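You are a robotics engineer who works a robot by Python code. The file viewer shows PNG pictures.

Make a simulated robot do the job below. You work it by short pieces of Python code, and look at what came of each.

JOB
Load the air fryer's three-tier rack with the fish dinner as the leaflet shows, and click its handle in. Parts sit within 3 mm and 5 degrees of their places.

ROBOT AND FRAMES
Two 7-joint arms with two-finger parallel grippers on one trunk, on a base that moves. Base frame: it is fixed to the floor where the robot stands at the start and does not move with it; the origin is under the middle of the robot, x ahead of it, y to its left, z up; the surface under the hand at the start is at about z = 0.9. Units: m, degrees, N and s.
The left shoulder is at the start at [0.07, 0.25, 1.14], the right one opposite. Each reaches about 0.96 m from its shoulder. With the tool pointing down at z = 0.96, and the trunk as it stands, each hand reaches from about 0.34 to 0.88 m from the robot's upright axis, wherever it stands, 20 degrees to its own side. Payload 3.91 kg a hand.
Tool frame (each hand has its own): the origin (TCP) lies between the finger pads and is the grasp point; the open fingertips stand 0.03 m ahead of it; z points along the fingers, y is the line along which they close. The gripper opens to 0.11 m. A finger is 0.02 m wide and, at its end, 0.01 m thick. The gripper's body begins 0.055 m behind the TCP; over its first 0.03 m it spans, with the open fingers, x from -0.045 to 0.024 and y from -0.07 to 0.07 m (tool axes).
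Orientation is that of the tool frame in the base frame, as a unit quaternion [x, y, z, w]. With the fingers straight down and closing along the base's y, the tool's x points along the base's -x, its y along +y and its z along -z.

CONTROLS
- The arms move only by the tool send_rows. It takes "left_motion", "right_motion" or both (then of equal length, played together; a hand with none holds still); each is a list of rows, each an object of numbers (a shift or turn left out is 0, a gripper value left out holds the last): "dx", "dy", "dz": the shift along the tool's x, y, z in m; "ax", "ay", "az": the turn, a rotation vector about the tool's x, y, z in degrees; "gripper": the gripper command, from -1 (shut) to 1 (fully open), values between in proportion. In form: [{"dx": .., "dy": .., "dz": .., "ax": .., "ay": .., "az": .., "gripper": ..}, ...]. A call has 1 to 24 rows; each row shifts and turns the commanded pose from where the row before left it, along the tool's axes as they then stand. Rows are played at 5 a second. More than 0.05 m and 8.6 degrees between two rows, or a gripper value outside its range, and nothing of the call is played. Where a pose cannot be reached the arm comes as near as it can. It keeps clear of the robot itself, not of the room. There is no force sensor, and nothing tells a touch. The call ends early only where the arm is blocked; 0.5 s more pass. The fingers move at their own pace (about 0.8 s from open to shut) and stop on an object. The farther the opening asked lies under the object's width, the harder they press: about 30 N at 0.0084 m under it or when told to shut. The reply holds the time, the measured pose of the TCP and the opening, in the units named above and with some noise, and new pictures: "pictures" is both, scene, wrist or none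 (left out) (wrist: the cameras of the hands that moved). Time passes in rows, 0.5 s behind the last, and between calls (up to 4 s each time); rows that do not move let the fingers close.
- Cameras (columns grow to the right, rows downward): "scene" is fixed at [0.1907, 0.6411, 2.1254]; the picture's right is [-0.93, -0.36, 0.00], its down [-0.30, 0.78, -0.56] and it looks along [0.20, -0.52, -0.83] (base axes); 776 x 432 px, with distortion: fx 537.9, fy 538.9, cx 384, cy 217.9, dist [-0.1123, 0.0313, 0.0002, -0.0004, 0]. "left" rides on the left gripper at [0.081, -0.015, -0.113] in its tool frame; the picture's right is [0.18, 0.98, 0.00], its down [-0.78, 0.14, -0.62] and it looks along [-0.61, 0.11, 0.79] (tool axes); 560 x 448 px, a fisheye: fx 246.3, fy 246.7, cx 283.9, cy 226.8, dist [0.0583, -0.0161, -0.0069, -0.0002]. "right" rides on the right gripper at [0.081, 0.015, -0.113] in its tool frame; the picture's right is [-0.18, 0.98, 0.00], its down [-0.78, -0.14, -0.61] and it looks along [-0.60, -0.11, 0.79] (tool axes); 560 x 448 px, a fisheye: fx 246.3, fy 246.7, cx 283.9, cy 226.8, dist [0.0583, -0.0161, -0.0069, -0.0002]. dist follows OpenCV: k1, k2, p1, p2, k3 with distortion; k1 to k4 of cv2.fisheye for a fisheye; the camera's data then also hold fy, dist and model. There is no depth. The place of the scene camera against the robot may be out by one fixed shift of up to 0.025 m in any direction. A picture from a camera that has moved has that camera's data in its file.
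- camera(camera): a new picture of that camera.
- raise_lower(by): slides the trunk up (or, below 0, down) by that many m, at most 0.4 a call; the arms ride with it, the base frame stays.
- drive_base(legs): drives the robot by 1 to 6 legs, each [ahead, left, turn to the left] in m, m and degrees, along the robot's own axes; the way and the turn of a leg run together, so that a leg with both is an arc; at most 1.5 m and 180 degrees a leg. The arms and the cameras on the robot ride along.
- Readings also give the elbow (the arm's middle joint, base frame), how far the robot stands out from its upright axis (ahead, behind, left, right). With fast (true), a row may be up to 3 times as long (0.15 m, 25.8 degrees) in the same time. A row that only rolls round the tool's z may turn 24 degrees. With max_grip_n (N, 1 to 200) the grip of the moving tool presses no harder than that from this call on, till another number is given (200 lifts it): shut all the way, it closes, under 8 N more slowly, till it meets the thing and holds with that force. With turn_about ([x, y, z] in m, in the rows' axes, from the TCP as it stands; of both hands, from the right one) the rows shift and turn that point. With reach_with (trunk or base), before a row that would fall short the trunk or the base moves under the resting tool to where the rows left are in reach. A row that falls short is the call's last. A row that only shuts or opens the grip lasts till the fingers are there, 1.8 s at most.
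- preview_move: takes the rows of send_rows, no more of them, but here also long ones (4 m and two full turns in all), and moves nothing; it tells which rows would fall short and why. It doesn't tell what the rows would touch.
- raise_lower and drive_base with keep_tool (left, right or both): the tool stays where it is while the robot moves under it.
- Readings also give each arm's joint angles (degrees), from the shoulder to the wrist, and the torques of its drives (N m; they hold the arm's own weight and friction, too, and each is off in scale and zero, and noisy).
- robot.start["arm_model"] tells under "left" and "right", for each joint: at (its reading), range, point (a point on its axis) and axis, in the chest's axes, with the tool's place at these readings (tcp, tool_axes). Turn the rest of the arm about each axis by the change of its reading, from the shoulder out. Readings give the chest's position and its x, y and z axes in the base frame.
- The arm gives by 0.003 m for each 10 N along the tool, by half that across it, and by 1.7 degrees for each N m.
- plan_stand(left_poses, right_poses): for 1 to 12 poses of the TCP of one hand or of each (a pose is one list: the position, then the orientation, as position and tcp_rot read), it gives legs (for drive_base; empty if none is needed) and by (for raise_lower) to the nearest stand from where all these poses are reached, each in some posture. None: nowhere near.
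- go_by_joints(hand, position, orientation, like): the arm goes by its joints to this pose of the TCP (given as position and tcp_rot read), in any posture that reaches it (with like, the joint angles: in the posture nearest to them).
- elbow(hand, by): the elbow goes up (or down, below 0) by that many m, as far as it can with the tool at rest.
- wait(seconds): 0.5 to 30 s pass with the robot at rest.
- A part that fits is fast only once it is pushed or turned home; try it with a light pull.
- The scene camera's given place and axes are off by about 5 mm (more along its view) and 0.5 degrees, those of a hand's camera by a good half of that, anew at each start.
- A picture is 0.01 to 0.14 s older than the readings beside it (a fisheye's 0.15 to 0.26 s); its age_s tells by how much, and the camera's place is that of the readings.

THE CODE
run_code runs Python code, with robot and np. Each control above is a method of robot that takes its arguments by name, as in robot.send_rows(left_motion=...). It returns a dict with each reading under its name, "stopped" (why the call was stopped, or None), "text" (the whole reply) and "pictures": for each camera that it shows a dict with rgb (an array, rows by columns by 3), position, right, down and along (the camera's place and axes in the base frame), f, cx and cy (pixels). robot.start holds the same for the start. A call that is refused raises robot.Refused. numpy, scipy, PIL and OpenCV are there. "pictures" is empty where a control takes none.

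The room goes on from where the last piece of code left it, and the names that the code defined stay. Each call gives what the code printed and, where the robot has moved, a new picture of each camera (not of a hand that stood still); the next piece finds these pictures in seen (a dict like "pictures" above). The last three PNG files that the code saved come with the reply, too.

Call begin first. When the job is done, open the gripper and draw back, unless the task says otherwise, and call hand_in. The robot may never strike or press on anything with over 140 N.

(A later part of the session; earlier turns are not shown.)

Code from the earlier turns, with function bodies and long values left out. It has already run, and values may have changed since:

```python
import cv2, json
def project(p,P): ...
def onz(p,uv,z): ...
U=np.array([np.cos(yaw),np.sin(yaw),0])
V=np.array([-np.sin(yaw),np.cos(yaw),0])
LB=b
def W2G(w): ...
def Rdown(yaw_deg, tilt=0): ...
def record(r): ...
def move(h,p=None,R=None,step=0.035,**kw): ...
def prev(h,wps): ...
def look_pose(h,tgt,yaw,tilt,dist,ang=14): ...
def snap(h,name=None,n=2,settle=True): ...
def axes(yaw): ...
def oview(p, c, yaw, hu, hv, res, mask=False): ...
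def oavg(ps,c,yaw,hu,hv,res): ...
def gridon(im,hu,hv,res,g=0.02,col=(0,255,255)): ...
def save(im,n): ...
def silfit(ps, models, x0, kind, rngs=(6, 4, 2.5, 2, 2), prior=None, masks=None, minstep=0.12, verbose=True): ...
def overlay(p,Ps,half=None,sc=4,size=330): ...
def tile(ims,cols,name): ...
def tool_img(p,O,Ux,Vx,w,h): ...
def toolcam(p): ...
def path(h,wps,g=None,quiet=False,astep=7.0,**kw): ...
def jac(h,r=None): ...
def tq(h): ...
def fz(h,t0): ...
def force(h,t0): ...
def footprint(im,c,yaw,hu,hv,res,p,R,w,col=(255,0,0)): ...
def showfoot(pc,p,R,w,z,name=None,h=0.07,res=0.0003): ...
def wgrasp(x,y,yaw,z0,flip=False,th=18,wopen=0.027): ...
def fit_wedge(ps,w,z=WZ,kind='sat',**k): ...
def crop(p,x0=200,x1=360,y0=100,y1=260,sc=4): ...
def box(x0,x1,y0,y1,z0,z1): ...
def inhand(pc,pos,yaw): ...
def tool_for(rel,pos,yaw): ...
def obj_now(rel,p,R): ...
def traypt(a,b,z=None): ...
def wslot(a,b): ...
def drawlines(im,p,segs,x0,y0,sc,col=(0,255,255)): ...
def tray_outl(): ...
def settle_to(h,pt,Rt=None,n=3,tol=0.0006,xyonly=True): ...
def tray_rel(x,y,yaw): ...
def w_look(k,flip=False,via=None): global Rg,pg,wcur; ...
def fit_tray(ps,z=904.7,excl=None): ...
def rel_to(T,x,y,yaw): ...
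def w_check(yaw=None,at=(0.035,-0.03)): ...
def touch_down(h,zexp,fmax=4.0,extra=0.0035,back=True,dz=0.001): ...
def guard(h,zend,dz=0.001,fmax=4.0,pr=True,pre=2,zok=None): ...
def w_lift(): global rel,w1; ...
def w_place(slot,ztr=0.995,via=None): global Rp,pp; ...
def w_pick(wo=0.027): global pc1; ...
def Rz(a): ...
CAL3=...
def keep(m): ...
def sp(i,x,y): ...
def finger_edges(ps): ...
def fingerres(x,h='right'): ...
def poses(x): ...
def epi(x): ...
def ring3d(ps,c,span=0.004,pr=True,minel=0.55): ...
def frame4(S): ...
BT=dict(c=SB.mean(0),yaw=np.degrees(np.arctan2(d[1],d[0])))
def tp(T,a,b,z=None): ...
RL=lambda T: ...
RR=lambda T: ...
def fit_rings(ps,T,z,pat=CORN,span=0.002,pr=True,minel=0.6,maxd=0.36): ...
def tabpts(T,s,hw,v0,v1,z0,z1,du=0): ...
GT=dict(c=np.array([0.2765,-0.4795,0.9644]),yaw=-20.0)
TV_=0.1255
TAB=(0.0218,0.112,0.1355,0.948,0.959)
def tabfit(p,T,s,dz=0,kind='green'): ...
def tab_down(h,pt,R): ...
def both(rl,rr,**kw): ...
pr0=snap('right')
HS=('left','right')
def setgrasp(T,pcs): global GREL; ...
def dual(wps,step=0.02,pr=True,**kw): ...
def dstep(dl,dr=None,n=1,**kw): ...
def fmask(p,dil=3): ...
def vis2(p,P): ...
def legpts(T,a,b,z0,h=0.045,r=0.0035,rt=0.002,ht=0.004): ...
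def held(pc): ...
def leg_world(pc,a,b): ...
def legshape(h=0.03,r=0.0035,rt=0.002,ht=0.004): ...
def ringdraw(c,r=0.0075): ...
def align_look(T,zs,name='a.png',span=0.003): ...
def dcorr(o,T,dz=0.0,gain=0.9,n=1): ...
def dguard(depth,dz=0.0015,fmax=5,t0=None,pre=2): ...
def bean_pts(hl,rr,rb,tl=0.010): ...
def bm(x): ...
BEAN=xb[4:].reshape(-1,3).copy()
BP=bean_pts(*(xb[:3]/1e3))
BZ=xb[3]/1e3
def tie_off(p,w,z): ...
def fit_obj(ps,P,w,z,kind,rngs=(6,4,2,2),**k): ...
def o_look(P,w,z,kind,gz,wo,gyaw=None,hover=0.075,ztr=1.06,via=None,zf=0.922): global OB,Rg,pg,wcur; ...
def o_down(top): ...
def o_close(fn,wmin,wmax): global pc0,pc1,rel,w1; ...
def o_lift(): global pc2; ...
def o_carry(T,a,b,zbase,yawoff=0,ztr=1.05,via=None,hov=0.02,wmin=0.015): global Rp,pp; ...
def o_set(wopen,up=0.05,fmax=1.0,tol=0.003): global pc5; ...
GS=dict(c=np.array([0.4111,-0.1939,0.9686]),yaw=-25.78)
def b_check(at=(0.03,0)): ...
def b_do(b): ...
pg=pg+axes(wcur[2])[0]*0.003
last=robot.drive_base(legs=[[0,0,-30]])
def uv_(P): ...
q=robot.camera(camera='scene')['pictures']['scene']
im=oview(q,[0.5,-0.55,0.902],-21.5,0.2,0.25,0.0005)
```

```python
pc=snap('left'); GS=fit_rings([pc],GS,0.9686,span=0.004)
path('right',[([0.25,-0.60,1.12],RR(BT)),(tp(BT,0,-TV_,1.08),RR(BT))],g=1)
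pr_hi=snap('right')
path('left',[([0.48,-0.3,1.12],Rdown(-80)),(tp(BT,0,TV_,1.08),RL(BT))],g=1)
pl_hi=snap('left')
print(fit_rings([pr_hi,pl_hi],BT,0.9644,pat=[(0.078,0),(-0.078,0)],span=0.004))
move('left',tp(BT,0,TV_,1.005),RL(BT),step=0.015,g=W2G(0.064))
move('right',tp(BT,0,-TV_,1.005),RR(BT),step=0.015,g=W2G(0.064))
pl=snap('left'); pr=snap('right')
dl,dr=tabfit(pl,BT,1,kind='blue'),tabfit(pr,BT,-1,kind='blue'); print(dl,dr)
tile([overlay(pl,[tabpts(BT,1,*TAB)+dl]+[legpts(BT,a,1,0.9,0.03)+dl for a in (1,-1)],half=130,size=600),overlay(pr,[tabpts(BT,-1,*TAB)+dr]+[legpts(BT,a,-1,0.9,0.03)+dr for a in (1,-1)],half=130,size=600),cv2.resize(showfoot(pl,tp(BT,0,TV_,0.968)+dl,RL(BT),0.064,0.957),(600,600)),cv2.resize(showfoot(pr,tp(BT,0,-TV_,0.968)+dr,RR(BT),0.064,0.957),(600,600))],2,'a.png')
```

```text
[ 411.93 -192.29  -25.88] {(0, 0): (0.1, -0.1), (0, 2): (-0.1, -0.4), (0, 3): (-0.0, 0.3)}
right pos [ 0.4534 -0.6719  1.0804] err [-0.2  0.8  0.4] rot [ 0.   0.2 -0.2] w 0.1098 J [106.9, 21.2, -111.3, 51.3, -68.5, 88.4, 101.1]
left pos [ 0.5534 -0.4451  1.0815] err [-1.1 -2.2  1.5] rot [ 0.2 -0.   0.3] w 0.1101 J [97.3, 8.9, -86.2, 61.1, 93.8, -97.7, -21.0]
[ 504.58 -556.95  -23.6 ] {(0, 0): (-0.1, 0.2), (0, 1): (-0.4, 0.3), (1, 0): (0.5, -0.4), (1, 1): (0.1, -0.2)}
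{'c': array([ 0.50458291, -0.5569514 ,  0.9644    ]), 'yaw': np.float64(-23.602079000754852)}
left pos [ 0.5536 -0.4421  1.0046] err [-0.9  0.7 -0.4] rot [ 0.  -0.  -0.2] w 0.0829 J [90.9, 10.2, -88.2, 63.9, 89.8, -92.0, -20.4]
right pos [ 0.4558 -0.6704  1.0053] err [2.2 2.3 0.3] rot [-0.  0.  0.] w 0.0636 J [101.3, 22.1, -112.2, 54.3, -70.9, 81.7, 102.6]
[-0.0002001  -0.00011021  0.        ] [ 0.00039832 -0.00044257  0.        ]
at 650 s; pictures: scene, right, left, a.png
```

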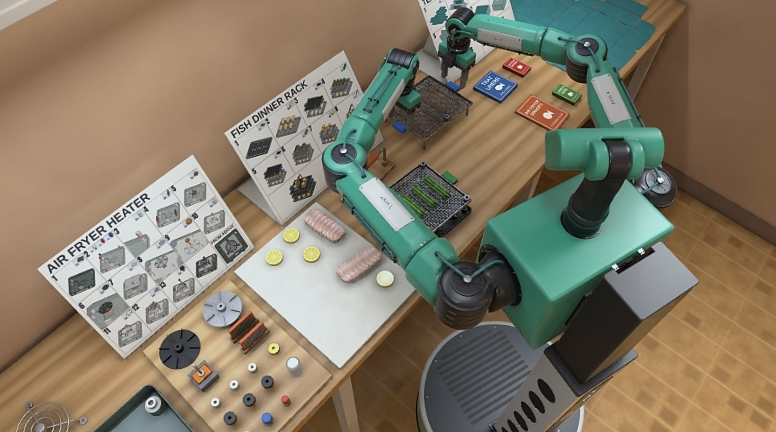

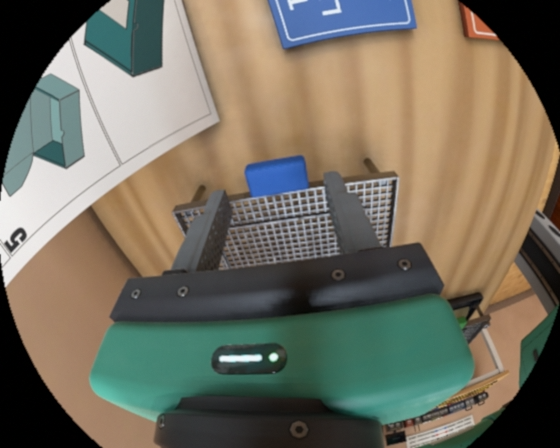

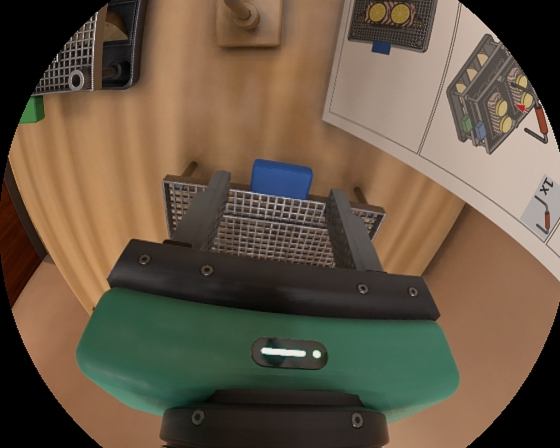

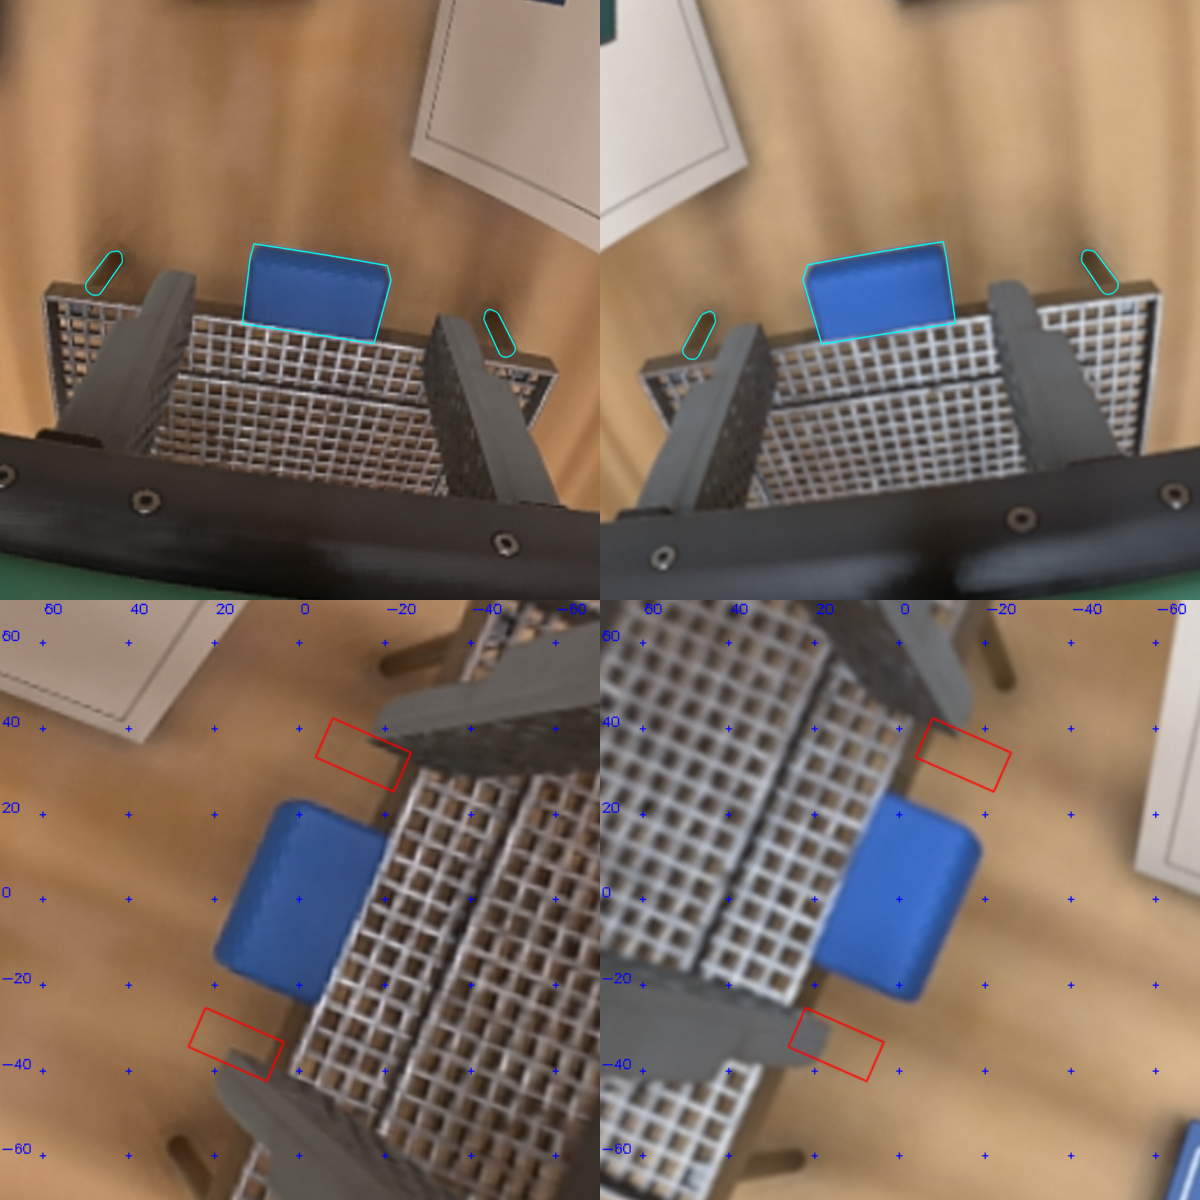

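```python
gl=tp(BT,0,TV_+0.0005,0.968)+0.5*dl+[0.0003,0.0003,0]; gr=tp(BT,0,-TV_-0.0005,0.968)+0.5*dr+[0.0003,0.0003,0]
tab_down('left',gl,RL(BT)); tab_down('right',gr,RR(BT))
both([dict(gripper=W2G(0.052))],[dict(gripper=W2G(0.052))],max_grip_n=20)
both([dict(gripper=-1.0)],[dict(gripper=-1.0)],max_grip_n=20)
pl=snap('left'); pr=snap('right'); print(pl['w'],pr['w'],pl['tcp'],pr['tcp'])
def legfit(p,T,b,z0=0.900):
    def m(x):
        c=tp(T,x[0]/1e3,x[1]/1e3+b*0.102); u,v=axes(T['yaw']+x[2])
        return [np.array([c[0],c[1],z0])+a*0.082*u+legshape(0.03) for a in (1,-1)]
    mk=fmask(p)
    P=m([0,0,0]); mk2=np.zeros_like(mk)
    for Q in P:
        uv=project(p,Q[:32].mean(0)+[0,0,0.008]); cv2.circle(mk2,tuple(int(round(t)) for t in uv),13,255,-1)
    x=silfit([p],m,[0,0,0],'dark',rngs=(3,2,2),masks=[mk&mk2],minstep=0.05)
    c=tp(T,x[0]/1e3,x[1]/1e3+b*0.102); yaw=T['yaw']+x[2]
    return dict(c=c-axes(yaw)[1]*b*0.102,yaw=yaw),m(x),x
Tl,Pl,xl=legfit(pl,BT,1); Tr,Pr,xr=legfit(pr,BT,-1); print(xl,xr,tabfit(pl,BT,1,kind='blue'),tabfit(pr,BT,-1,kind='blue'))
tile([overlay(pl,[P],half=30) for P in Pl]+[overlay(pr,[P],half=30) for P in Pr],4,'a.png')
setgrasp((Tl,Tr),(pl,pr))
```

```text
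guard 1001.3/1000.3:0.0 997.3/996.7:0.0 993.3/992.8:0.6 989.3/988.9:0.6 985.3/984.9:0.7 981.3/981.1:0.6 977.3/976.6:0.3 973.3/971.2:-0.2 969.3/968.5:0.6 968.0/967.6:0.5
left pos [ 0.5547 -0.443   0.9687] err [  0.2  -0.1 -36.3] rot [-0.3 -0.   0.3] w 0.0644 J [87.9, 10.3, -88.6, 64.0, 87.3, -89.6, -20.0]
guard 1000.4/999.8:0.0 996.4/996.1:0.0 992.4/992.8:0.7 988.4/988.9:0.6 984.4/984.0:0.5 980.4/979.4:-0.2 976.4/976.1:0.3 972.4/971.3:0.3 968.4/967.0:0.7 968.0/967.2:0.2
right pos [ 0.4524 -0.6729  0.9682] err [ -1.1  -0.2 -36.8] rot [-0.3 -0.2  0.1] w 0.0636 J [98.8, 22.6, -112.8, 55.1, -72.4, 78.6, 103.0]
0.0438 0.0436 [ 0.55508812 -0.44259136  0.96816821] [ 0.45280393 -0.67284116  0.96758144]
n 53 med px 0.35
n 53 med px 0.23
[ 0.53904872  0.74965358 -0.27452845] [-0.4588092  -0.43315305 -0.2527896 ] [0.00029606 0.00079113 0.        ] [ 0.00057071 -0.00132783  0.        ]
left [ -0.2 125.3  68.2] [ 1.7995e+02 -1.0000e-02  9.0440e+01]
right [-1.000e-01 -1.255e+02  6.760e+01] [-1.7984e+02  6.0000e-02 -8.9760e+01]
at 676 s; pictures: scene, right, left, a.png
```

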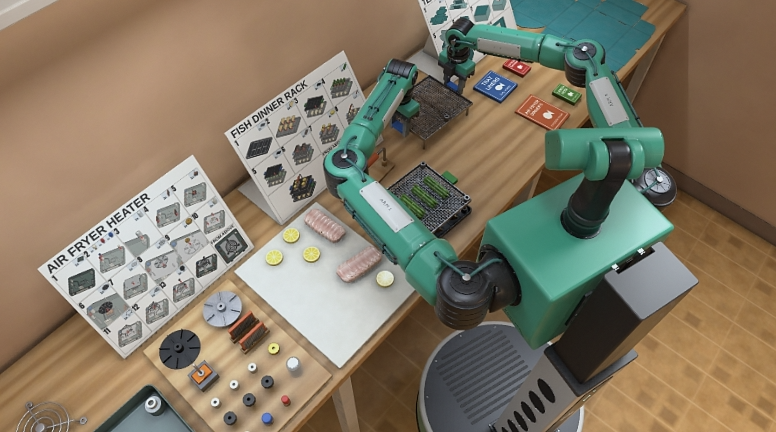

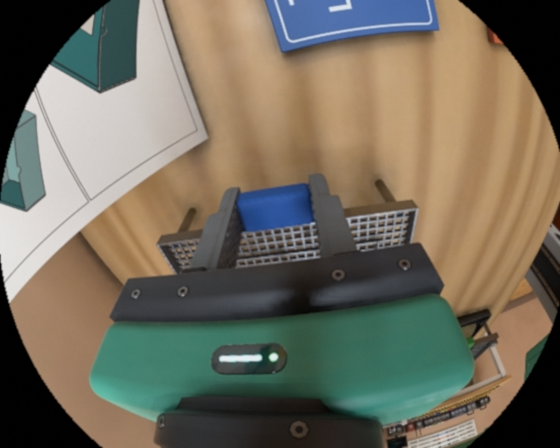

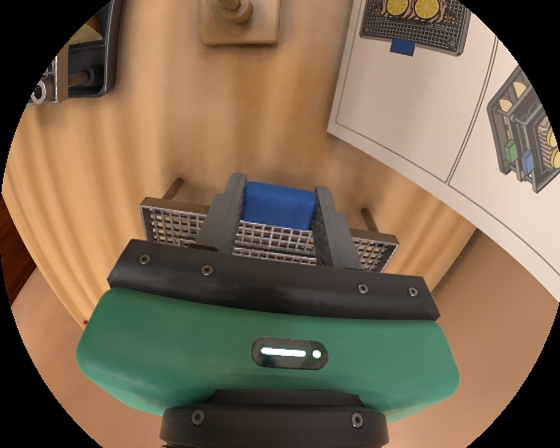

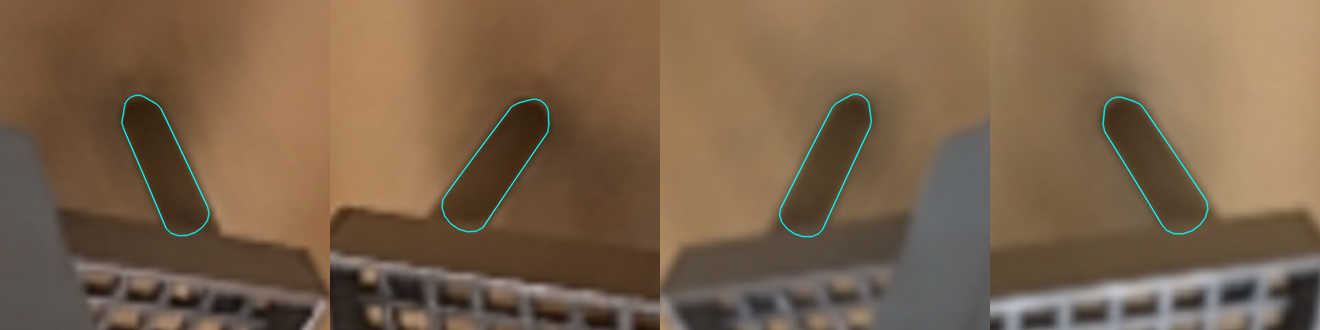

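```python
GREL['left']=(GREL['left'][0]+[0,0.0005,0],GREL['left'][1]); GREL['right']=(GREL['right'][0]-[0,0.0005,0],GREL['right'][1])
cb=(Tl['c']+Tr['c'])/2; yb=(Tl['yaw']+Tr['yaw'])/2
dual([([cb[0],cb[1],0.915],yb,0.005),([cb[0],cb[1],0.96],yb,0.012)])
c2=cb-0.21*U
dual([([cb[0]-0.03*U[0],cb[1]-0.03*U[1],1.0],yb,0.012),([c2[0],c2[1],1.0],-24.5,0.015)])
pl2=snap('left'); pr2=snap('right')
save(np.vstack([np.hstack([crop(p,120,440,140,290,2) for p in (pl,pr)]),np.hstack([crop(p,120,440,140,290,2) for p in (pl2,pr2)])]),'a.png')
```

```text
left pos [ 0.5566 -0.4417  1.0274] err [ 1.6  1.  -0.8] rot [-0.1 -0.   0.1] w 0.0438 J [92.6, 10.2, -87.2, 63.5, 90.6, -93.9, -20.2] [29.85  3.1   8.27  0.67 -0.19 -0.16  0.12]
right pos [ 0.4542 -0.6727  1.0274] err [ 1.3  0.1 -0.2] rot [0.1 0.1 0.2] w 0.0436 J [103.5, 22.2, -112.7, 54.3, -69.8, 83.2, 102.2] [31.83 -1.01  8.4  -3.58 -0.14  0.13  0.18]
hand distance error mm 0.9
left pos [ 0.3622 -0.3655  1.0676] err [ 1.5  0.7 -0.6] rot [ 0.3  0.1 -0. ] w 0.0438 J [95.9, 12.4, -84.0, 98.1, 96.8, -96.5, 12.1] [25.22  2.99  9.82 -0.69 -0.42  0.05  0.24]
right pos [ 0.2568 -0.5945  1.0667] err [ 0.4  0.8 -0.9] rot [-0.3  0.2 -0.2] w 0.0436 J [118.8, 50.9, -115.6, 103.4, -73.7, 83.6, 122.3] [20.85 -5.85 10.85 -2.46  0.42  0.17 -0.04]
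hand distance error mm 0.3
at 684 s; pictures: scene, right, left, a.png
```

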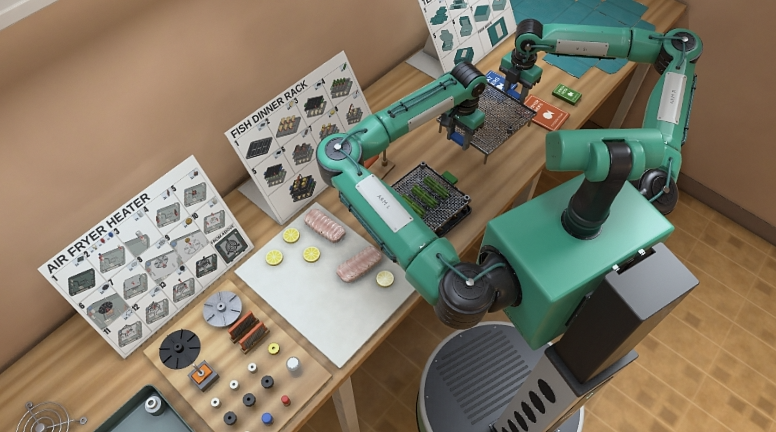

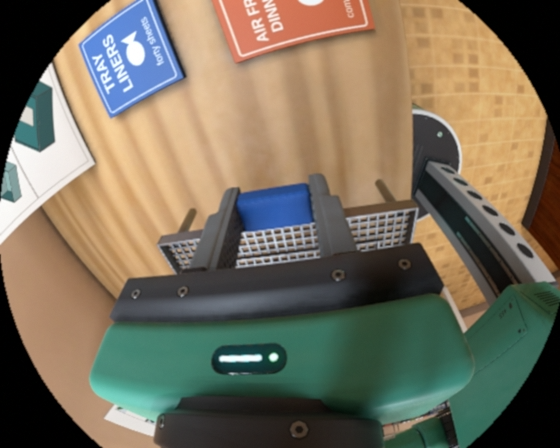

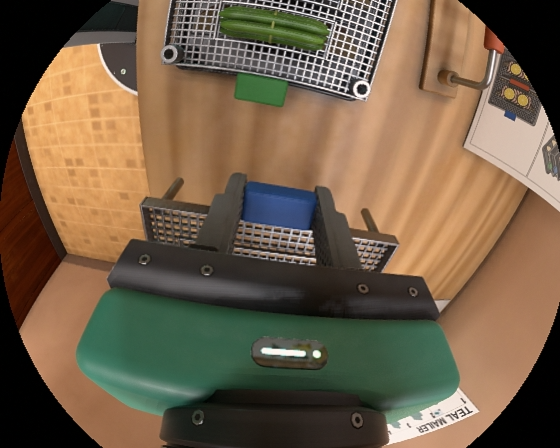

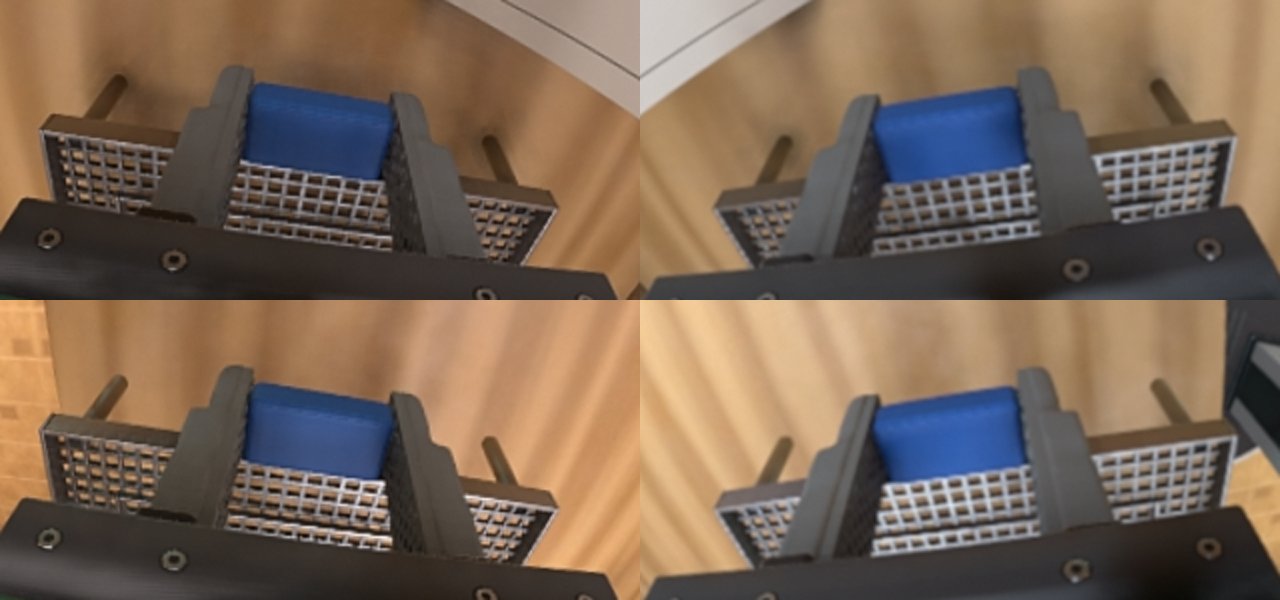

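```python
GS=dict(c=np.array([0.4116,-0.1924,0.9686]),yaw=-25.83)
dual([([0.36,-0.335,1.0],-25.2,0.015)],pr=False)
dual([([GS['c'][0],GS['c'][1],1.0],GS['yaw'],0.015)])
dual([([GS['c'][0],GS['c'][1],0.9845],GS['yaw'],0.006)])
o=align_look(GS,0.9686)
```

```text
left pos [ 0.466  -0.0785  1.0674] err [-0.2  0.6 -0.8] rot [-0.3 -0.  -0. ] w 0.0438 J [92.5, 59.5, -78.0, 133.6, 100.3, -99.0, -0.6] [16.51  2.44  7.23 -1.39 -0.26  0.38  0.22]
right pos [ 0.3567 -0.3053  1.0673] err [ 0.1  0.5 -0.3] rot [-0.3  0.1 -0.1] w 0.0436 J [117.0, 19.1, -107.1, 111.2, -68.8, 74.6, 161.2] [21.54 -0.57 11.2  -3.67  0.13 -0.54 -0.1 ]
hand distance error mm 0.0
left pos [ 0.4657 -0.0784  1.0521] err [-0.5  0.7 -0.6] rot [ 0.1 -0.  -0.2] w 0.0438 J [91.5, 59.2, -78.3, 133.6, 99.4, -99.0, -0.5] [16.21  1.19  7.38 -1.35 -0.32  0.67  0.13]
right pos [ 0.357  -0.3057  1.0513] err [ 0.4  0.1 -0.8] rot [0.3 0.1 0. ] w 0.0436 J [116.1, 19.2, -107.5, 111.3, -69.5, 73.8, 161.1] [21.6  -0.23 10.72 -3.48  0.16 -0.56 -0.2 ]
hand distance error mm 0.2
left 1 socket [ 0.5296 -0.1362  0.9686] socket-leg u,v,z [  0.4  -0.2 -15.4] score 131.6
left -1 socket [ 0.3819 -0.0647  0.9686] socket-leg u,v,z [  0.4  -0.5 -15.4] score 93.6
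right 1 socket [ 0.4407 -0.3202  0.9686] socket-leg u,v,z [ -0.3  -1.7 -14.8] score 115.3
right -1 socket [ 0.2933 -0.2488  0.9686] socket-leg u,v,z [ -0.1  -1.5 -15.4] score 91.3
at 691 s; pictures: scene, right, left, a.png
```

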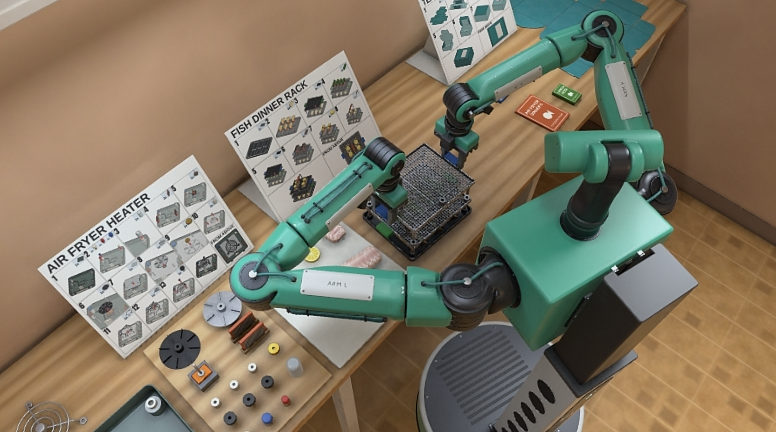

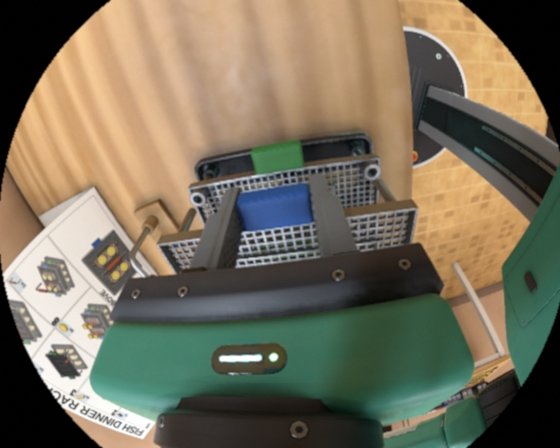

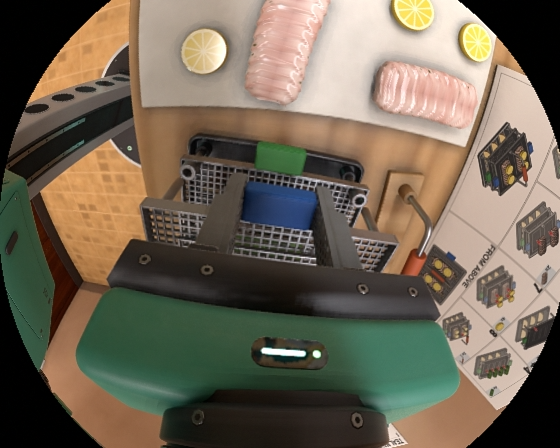

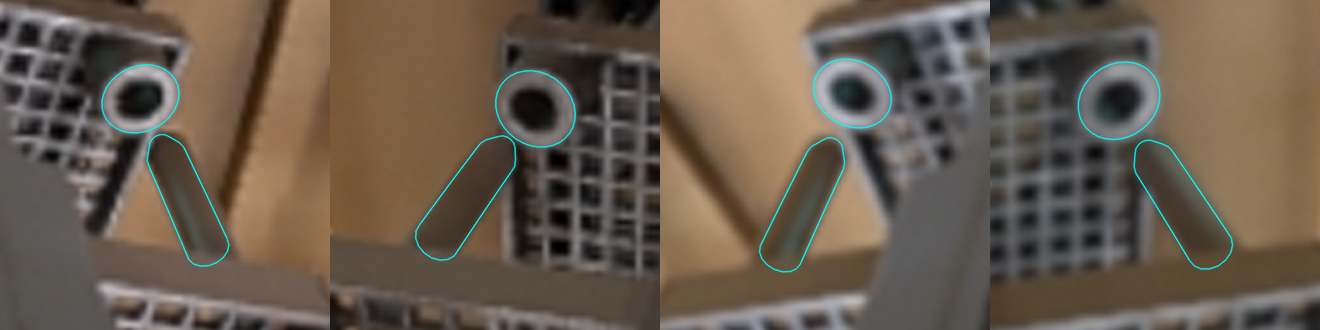

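```python
dcorr(o,GS,-0.0095,n=3)
o=align_look(GS,0.9686,span=0.002,name='b.png')
u,v=axes(GS['yaw'])
if max(abs(o['left']@u),abs(o['right']@u),abs((o['left']+o['right'])@v/2))<0.0013:
    dcorr(o,GS,0,gain=0.7)
    t0=dguard(0.027,fmax=6)
    pl3=snap('left'); pr3=snap('right')
    save(np.vstack([crop(p,120,440,140,280,4) for p in (pl3,pr3)]),'a.png')
```

```text
left 1 socket [ 0.5297 -0.1369  0.9686] socket-leg u,v,z [ 0.1  1.4 -6.2] score 91.9
left -1 socket [ 0.3821 -0.0652  0.9686] socket-leg u,v,z [-0.   0.7 -6.1] score 70.8
right 1 socket [ 0.4416 -0.3213  0.9686] socket-leg u,v,z [-0.1 -0.  -6.1] score 96.0
right -1 socket [ 0.2941 -0.2501  0.9686] socket-leg u,v,z [ 0.2 -0.5 -6.2] score 67.8
left cmd 973.4 is 973.1 F -0.0 | right cmd 973.3 is 973.6 F -0.0
left cmd 971.9 is 971.6 F -0.0 | right cmd 971.8 is 972.2 F -0.0
left cmd 970.4 is 970.3 F 0.1 | right cmd 970.3 is 970.5 F -1.1
left cmd 968.9 is 968.8 F 0.1 | right cmd 968.8 is 969.3 F 0.3
left cmd 967.4 is 967.2 F 0.3 | right cmd 967.3 is 968.6 F 0.0
left cmd 965.9 is 965.8 F 0.2 | right cmd 965.8 is 966.4 F 1.7
left cmd 964.4 is 963.4 F 0.3 | right cmd 964.3 is 964.2 F 1.3
left cmd 962.9 is 962.9 F -0.9 | right cmd 962.8 is 962.5 F 1.1
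left cmd 961.4 is 960.6 F 0.2 | right cmd 961.3 is 961.6 F 1.6
left cmd 959.9 is 959.0 F -0.4 | right cmd 959.8 is 959.8 F 2.5
left cmd 958.4 is 958.1 F 0.1 | right cmd 958.3 is 958.6 F 0.9
left cmd 956.9 is 956.6 F -0.1 | right cmd 956.8 is 956.7 F 0.9
left cmd 955.4 is 954.2 F 0.0 | right cmd 955.3 is 955.6 F 0.6
left cmd 953.9 is 952.7 F 0.3 | right cmd 953.8 is 953.8 F 1.3
left cmd 952.4 is 952.9 F 2.6 | right cmd 952.3 is 953.1 F 1.7
left cmd 950.9 is 952.7 F 6.0 | right cmd 950.8 is 952.8 F 7.6
at 703 s; pictures: scene, right, left, b.png, a.png
```

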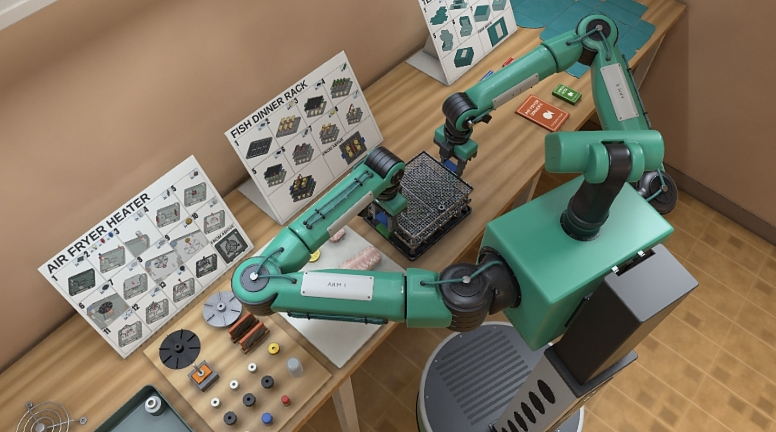

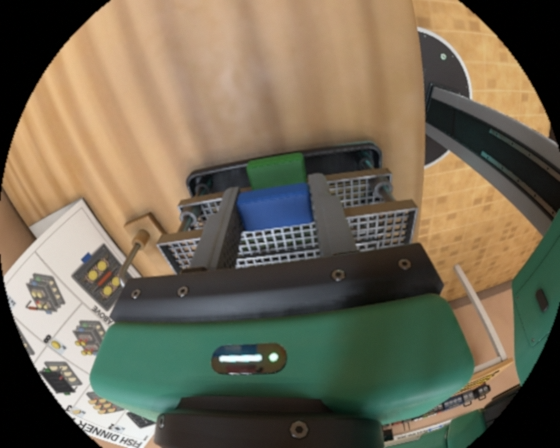

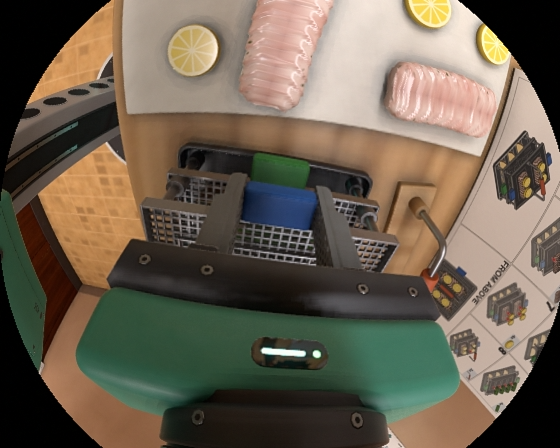

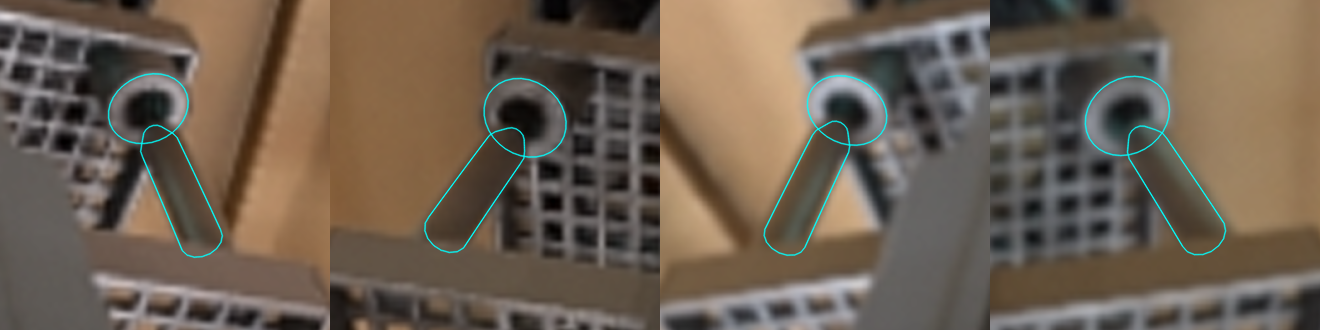

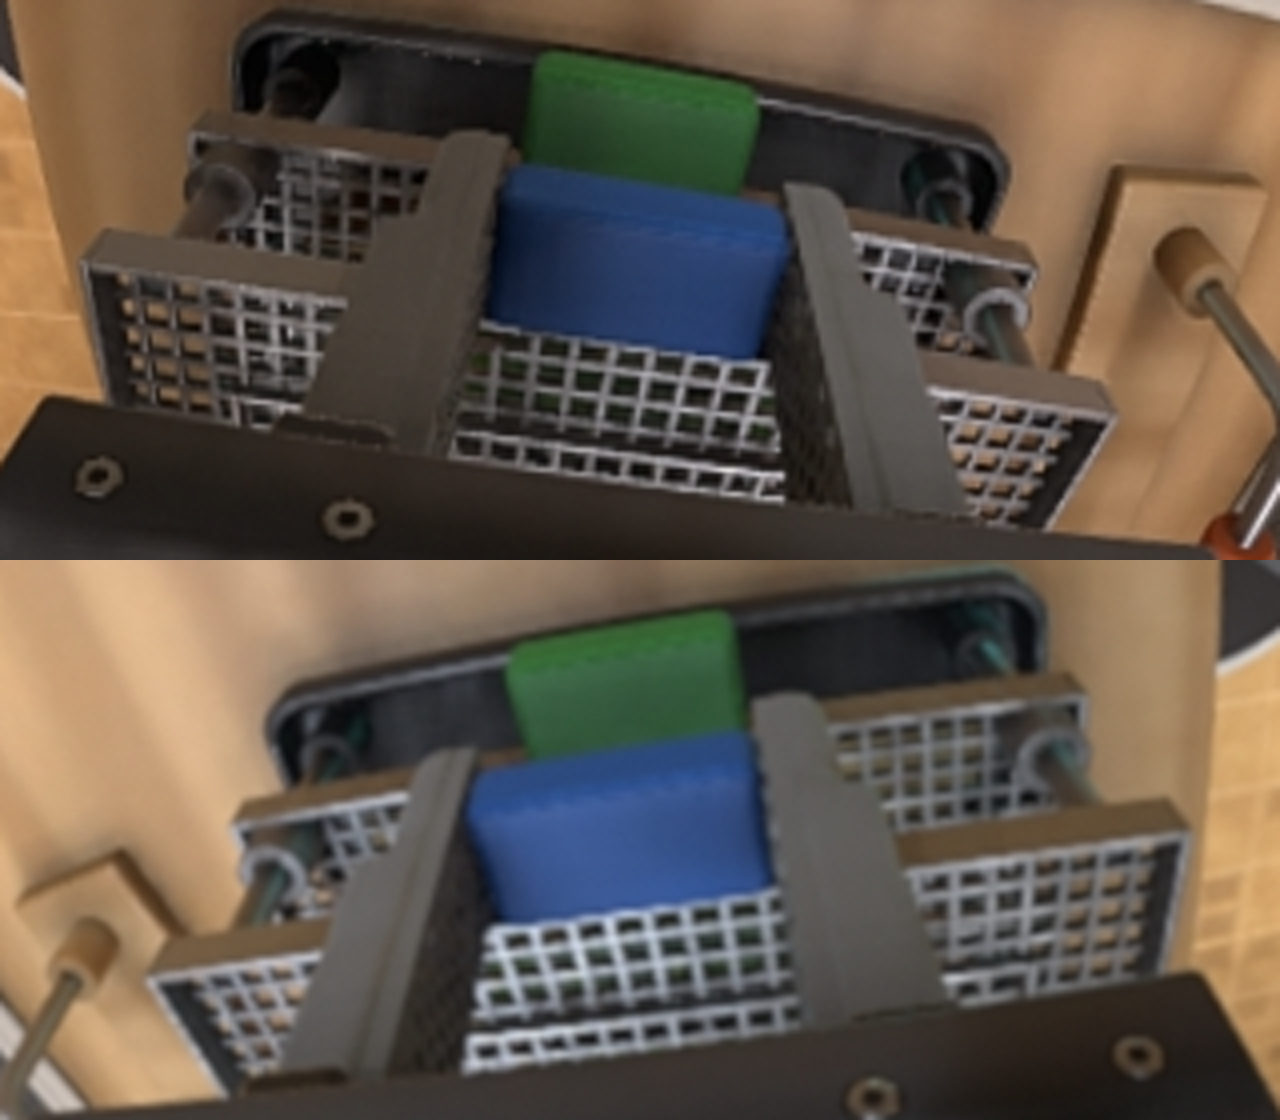

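```python
t0=dguard(0.003,dz=0.001,fmax=12,t0=t0)
dstep([0,0,0.004],n=2); print({h:round(fz(h,t0[h]),1) for h in HS})
both([dict(gripper=W2G(0.066))],[dict(gripper=W2G(0.066))])
dstep([0,0,0.08],n=6)
path('right',[(tp(GS,0,-0.14,1.14),None),([0.22,-0.55,1.14],RR(GT)),([0.04,-0.58,1.16],Rdown(50))])
move('left',[0.50,-0.10,1.16],Rdown(-70),g=1)
last=robot.drive_base(legs=[[0,0,28]]); print(last['robot x, y, heading'],last['stopped'])
HIST={'left':[],'right':[]}; record(last)
V4=[]
for tgt,yaw,tilt,dist in ((tp(GS,0,0.03,1.0),-116,0,0.26),(tp(GS,0,0.0,1.0),-70,0,0.26),(tp(GS,0.0,0,1.0),-26,0,0.26),(tp(GS,0,-0.01,1.0),15,0,0.26)):
    p,R=look_pose('left',tgt,yaw,tilt,dist,ang=10)
    if 'every row' not in prev('left',[(p,R)])['text']: continue
    move('left',p,R,g=1); V4.append(snap('left'))
HP=[(0.078,0),(-0.078,0)]
TT=fit_rings(V4,GS,1.017,pat=HP,span=0.004)
for a,b in HP: ring3d(V4,tp(TT,a,b),0.002)
save(gridon(oavg(V4,tp(TT,0,0,1.002),TT['yaw'],0.11,0.14,0.00022),0.11,0.14,0.00022),'a.png')
```

```text
left cmd 952.6 is 953.7 F 8.5 | right cmd 952.8 is 953.9 F 8.4
left cmd 951.6 is 953.8 F 10.8 | right cmd 951.8 is 954.0 F 11.0
left cmd 950.6 is 953.3 F 13.1 | right cmd 950.8 is 953.9 F 13.9
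{'left': 1.4, 'right': 3.1}
right pos [ 0.0401 -0.5807  1.1586] err [ 0.1 -0.7 -1.4] rot [-0.2 -0.5  0.1] w 0.0655 J [131.5, 81.8, -104.6, 122.2, -70.7, 108.4, 133.1]
left pos [ 0.5015 -0.1001  1.1597] err [ 1.5 -0.1 -0.3] rot [ 0.  -0.2 -0.2] w 0.1099 J [103.9, 55.5, -76.6, 121.2, 110.0, -106.6, 39.3]
[-0.0013, -0.0034, -12.1] None
every row is in reach
left pos [ 0.4221 -0.2042  1.1428] err [-0.3 -0.  -0.3] rot [-0.  -0.2 -0.1] w 0.1099 J [102.6, 3.3, -79.3, 95.7, 103.5, -99.7, -9.4]
every row is in reach
left pos [ 0.4384 -0.221   1.1413] err [ 0.4 -0.  -1.7] rot [-0.1 -0.3 -0.2] w 0.1099 J [105.1, 2.2, -82.8, 91.4, 104.9, -97.0, 32.8]
every row is in reach
left pos [ 0.45   -0.1923  1.1441] err [-0.4  2.3  1. ] rot [0.1 0.3 0.5] w 0.1099 J [108.5, 6.5, -86.6, 93.9, 108.9, -93.9, 75.1]
every row is in reach
left pos [ 0.4368 -0.1781  1.1434] err [-1.2 -0.5  0.3] rot [-0.3  0.2  0.1] w 0.1099 J [112.3, 8.6, -90.2, 98.0, 112.2, -89.7, 116.3]
[ 411.2  -192.96  -25.96] {(0, 0): (0.6, -0.7), (0, 1): (-0.6, 0.1), (1, 0): (0.8, -0.2), (1, 1): (0.4, -0.2), (2, 0): (0.4, 0.9), (2, 1): (-0.3, 1.6), (3, 0): (-0.5, -0.3), (3, 1): (-1.7, 0.0)}
[ 0.4819 -0.2273  1.0165] 4 0.9
[ 0.3403 -0.1584  1.0162] 4 1.4
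at 728 s; pictures: scene, right, left, a.png
```

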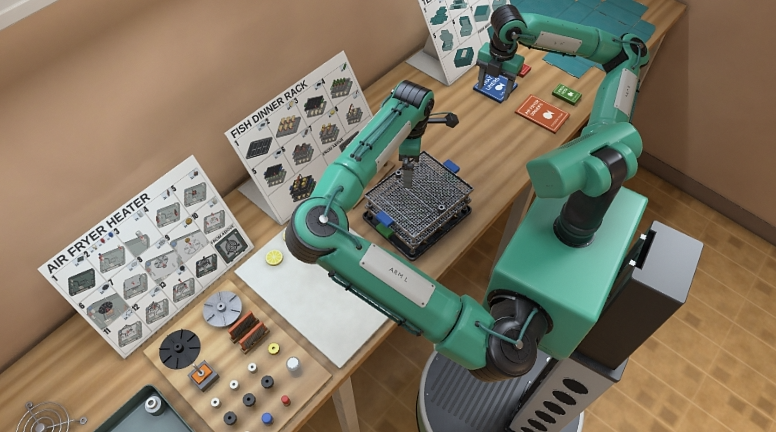

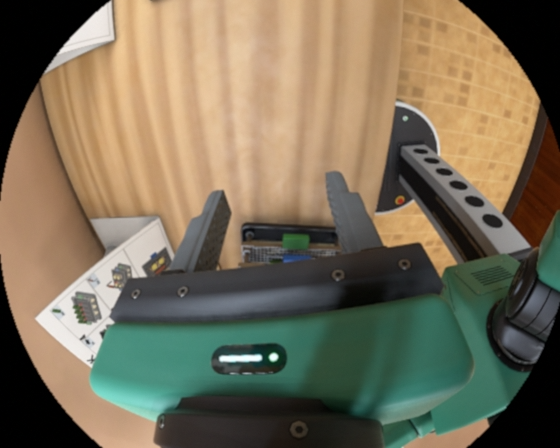

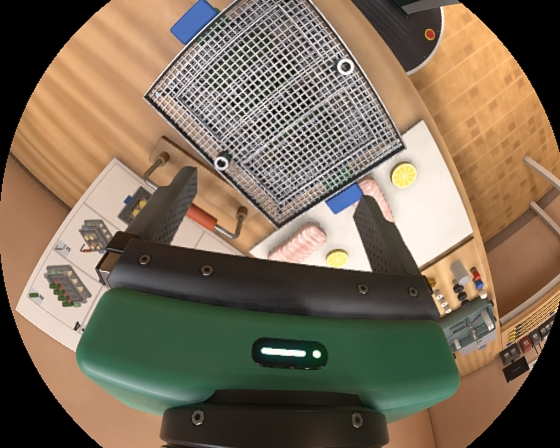

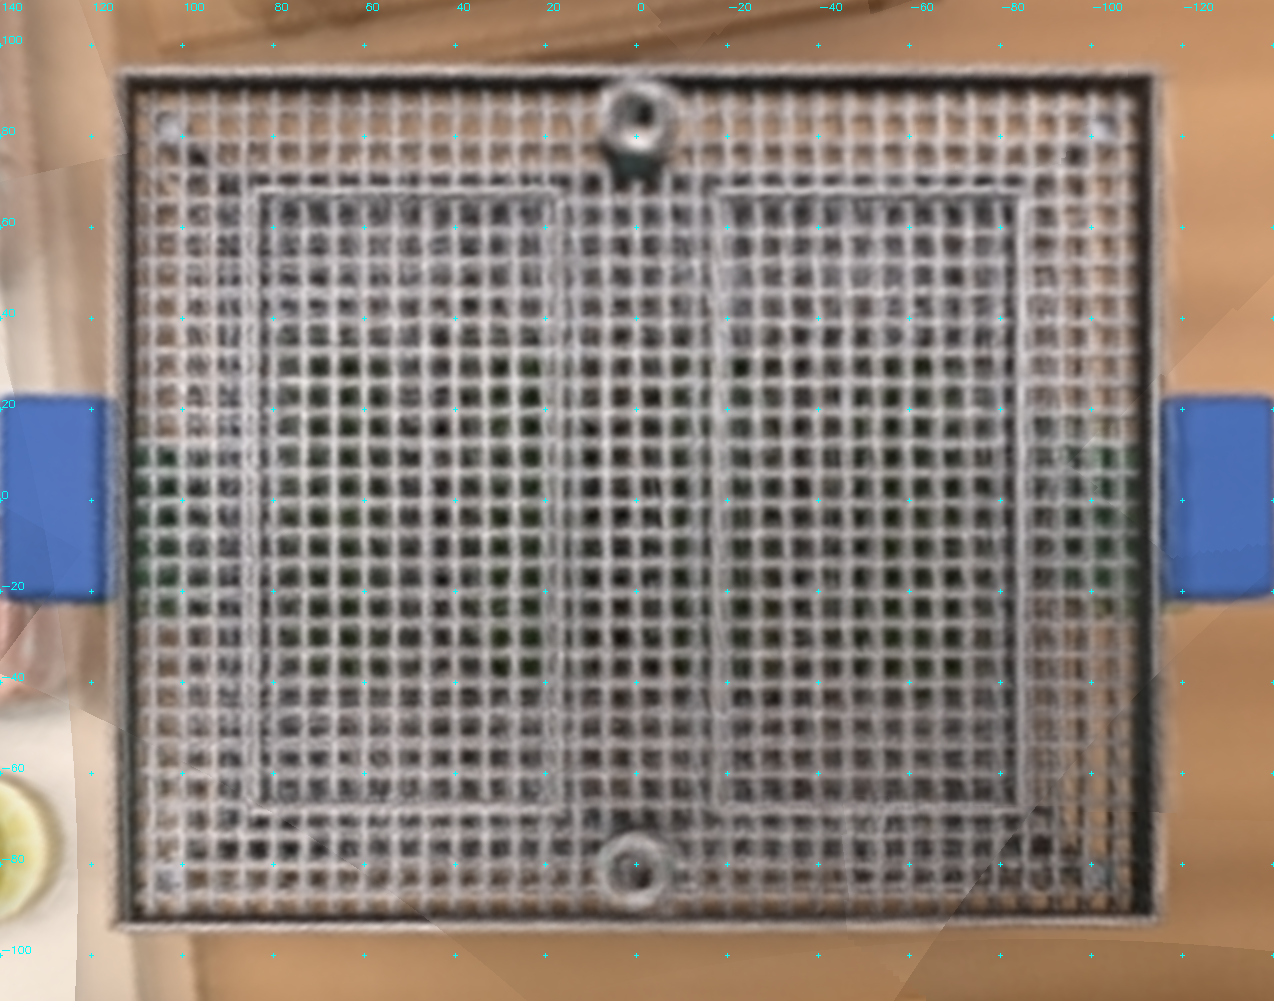

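```python
TT['c'][2]=1.0164
FV=[]
for tgt,yaw,tilt,dist in (([0.50,0.015,0.93],-30,0,0.27),([0.50,0.02,0.93],-116,0,0.25),([0.63,-0.04,0.93],-100,0,0.25),([0.62,-0.04,0.93],-15,-5,0.25)):
    p,R=look_pose('left',tgt,yaw,tilt,dist,ang=4); print(np.round(p,3))
    if 'every row' not in prev('left',[(p,R)])['text']: continue
    if not FV: path('left',[([0.52,0.0,1.15],R)])
    move('left',p,R,g=1); FV.append(snap('left'))
F0=[(0.499,0.016,-120),(0.640,-0.066,-12)]
ims=[gridon(oview(FV[i],[f[0],f[1],0.93],f[2],0.075,0.04,0.00022),0.075,0.04,0.00022,0.01,(0,0,255)) for f,i in ((F0[0],0),(F0[0],1),(F0[1],2),(F0[1],3))]
tile(ims,4,'a.png')
```

```text
[ 0.561 -0.003  1.086]
every row is in reach
left pos [ 5.2260e-01 -1.0000e-04  1.1504e+00] err [ 2.6 -0.1  0.4] rot [ 0.4  0.  -0.1] w 0.1099 J [107.3, 34.0, -85.8, 107.6, 107.9, -98.9, 57.3]
left pos [ 0.5609 -0.0038  1.0861] err [-0.5 -0.7 -0.2] rot [ 0.1  0.1 -0. ] w 0.1099 J [102.3, 33.9, -89.8, 104.3, 101.5, -94.2, 52.8]
[ 0.486 -0.044  1.066]
every row is in reach
left pos [ 0.4847 -0.0431  1.0665] err [-0.9  0.6  0.1] rot [ 0.1 -0.1  0.3] w 0.1099 J [97.3, 28.7, -85.5, 113.1, 98.9, -94.7, -18.9]
[ 0.634 -0.105  1.066]
every row is in reach
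left pos [ 0.6343 -0.1055  1.0679] err [ 0.6 -0.3  1.5] rot [-0.2  0.1 -0.3] w 0.1099 J [97.0, 17.4, -87.8, 80.2, 95.8, -95.0, -25.2]
[ 0.697 -0.045  1.06 ]
every row is in reach
left pos [ 0.6963 -0.0441  1.061 ] err [-0.2  0.9  0.7] rot [-0.2  0.1  0.3] w 0.1099 J [98.3, 20.4, -92.0, 70.0, 100.7, -96.6, 47.1]
at 741 s; pictures: scene, left, a.png
```

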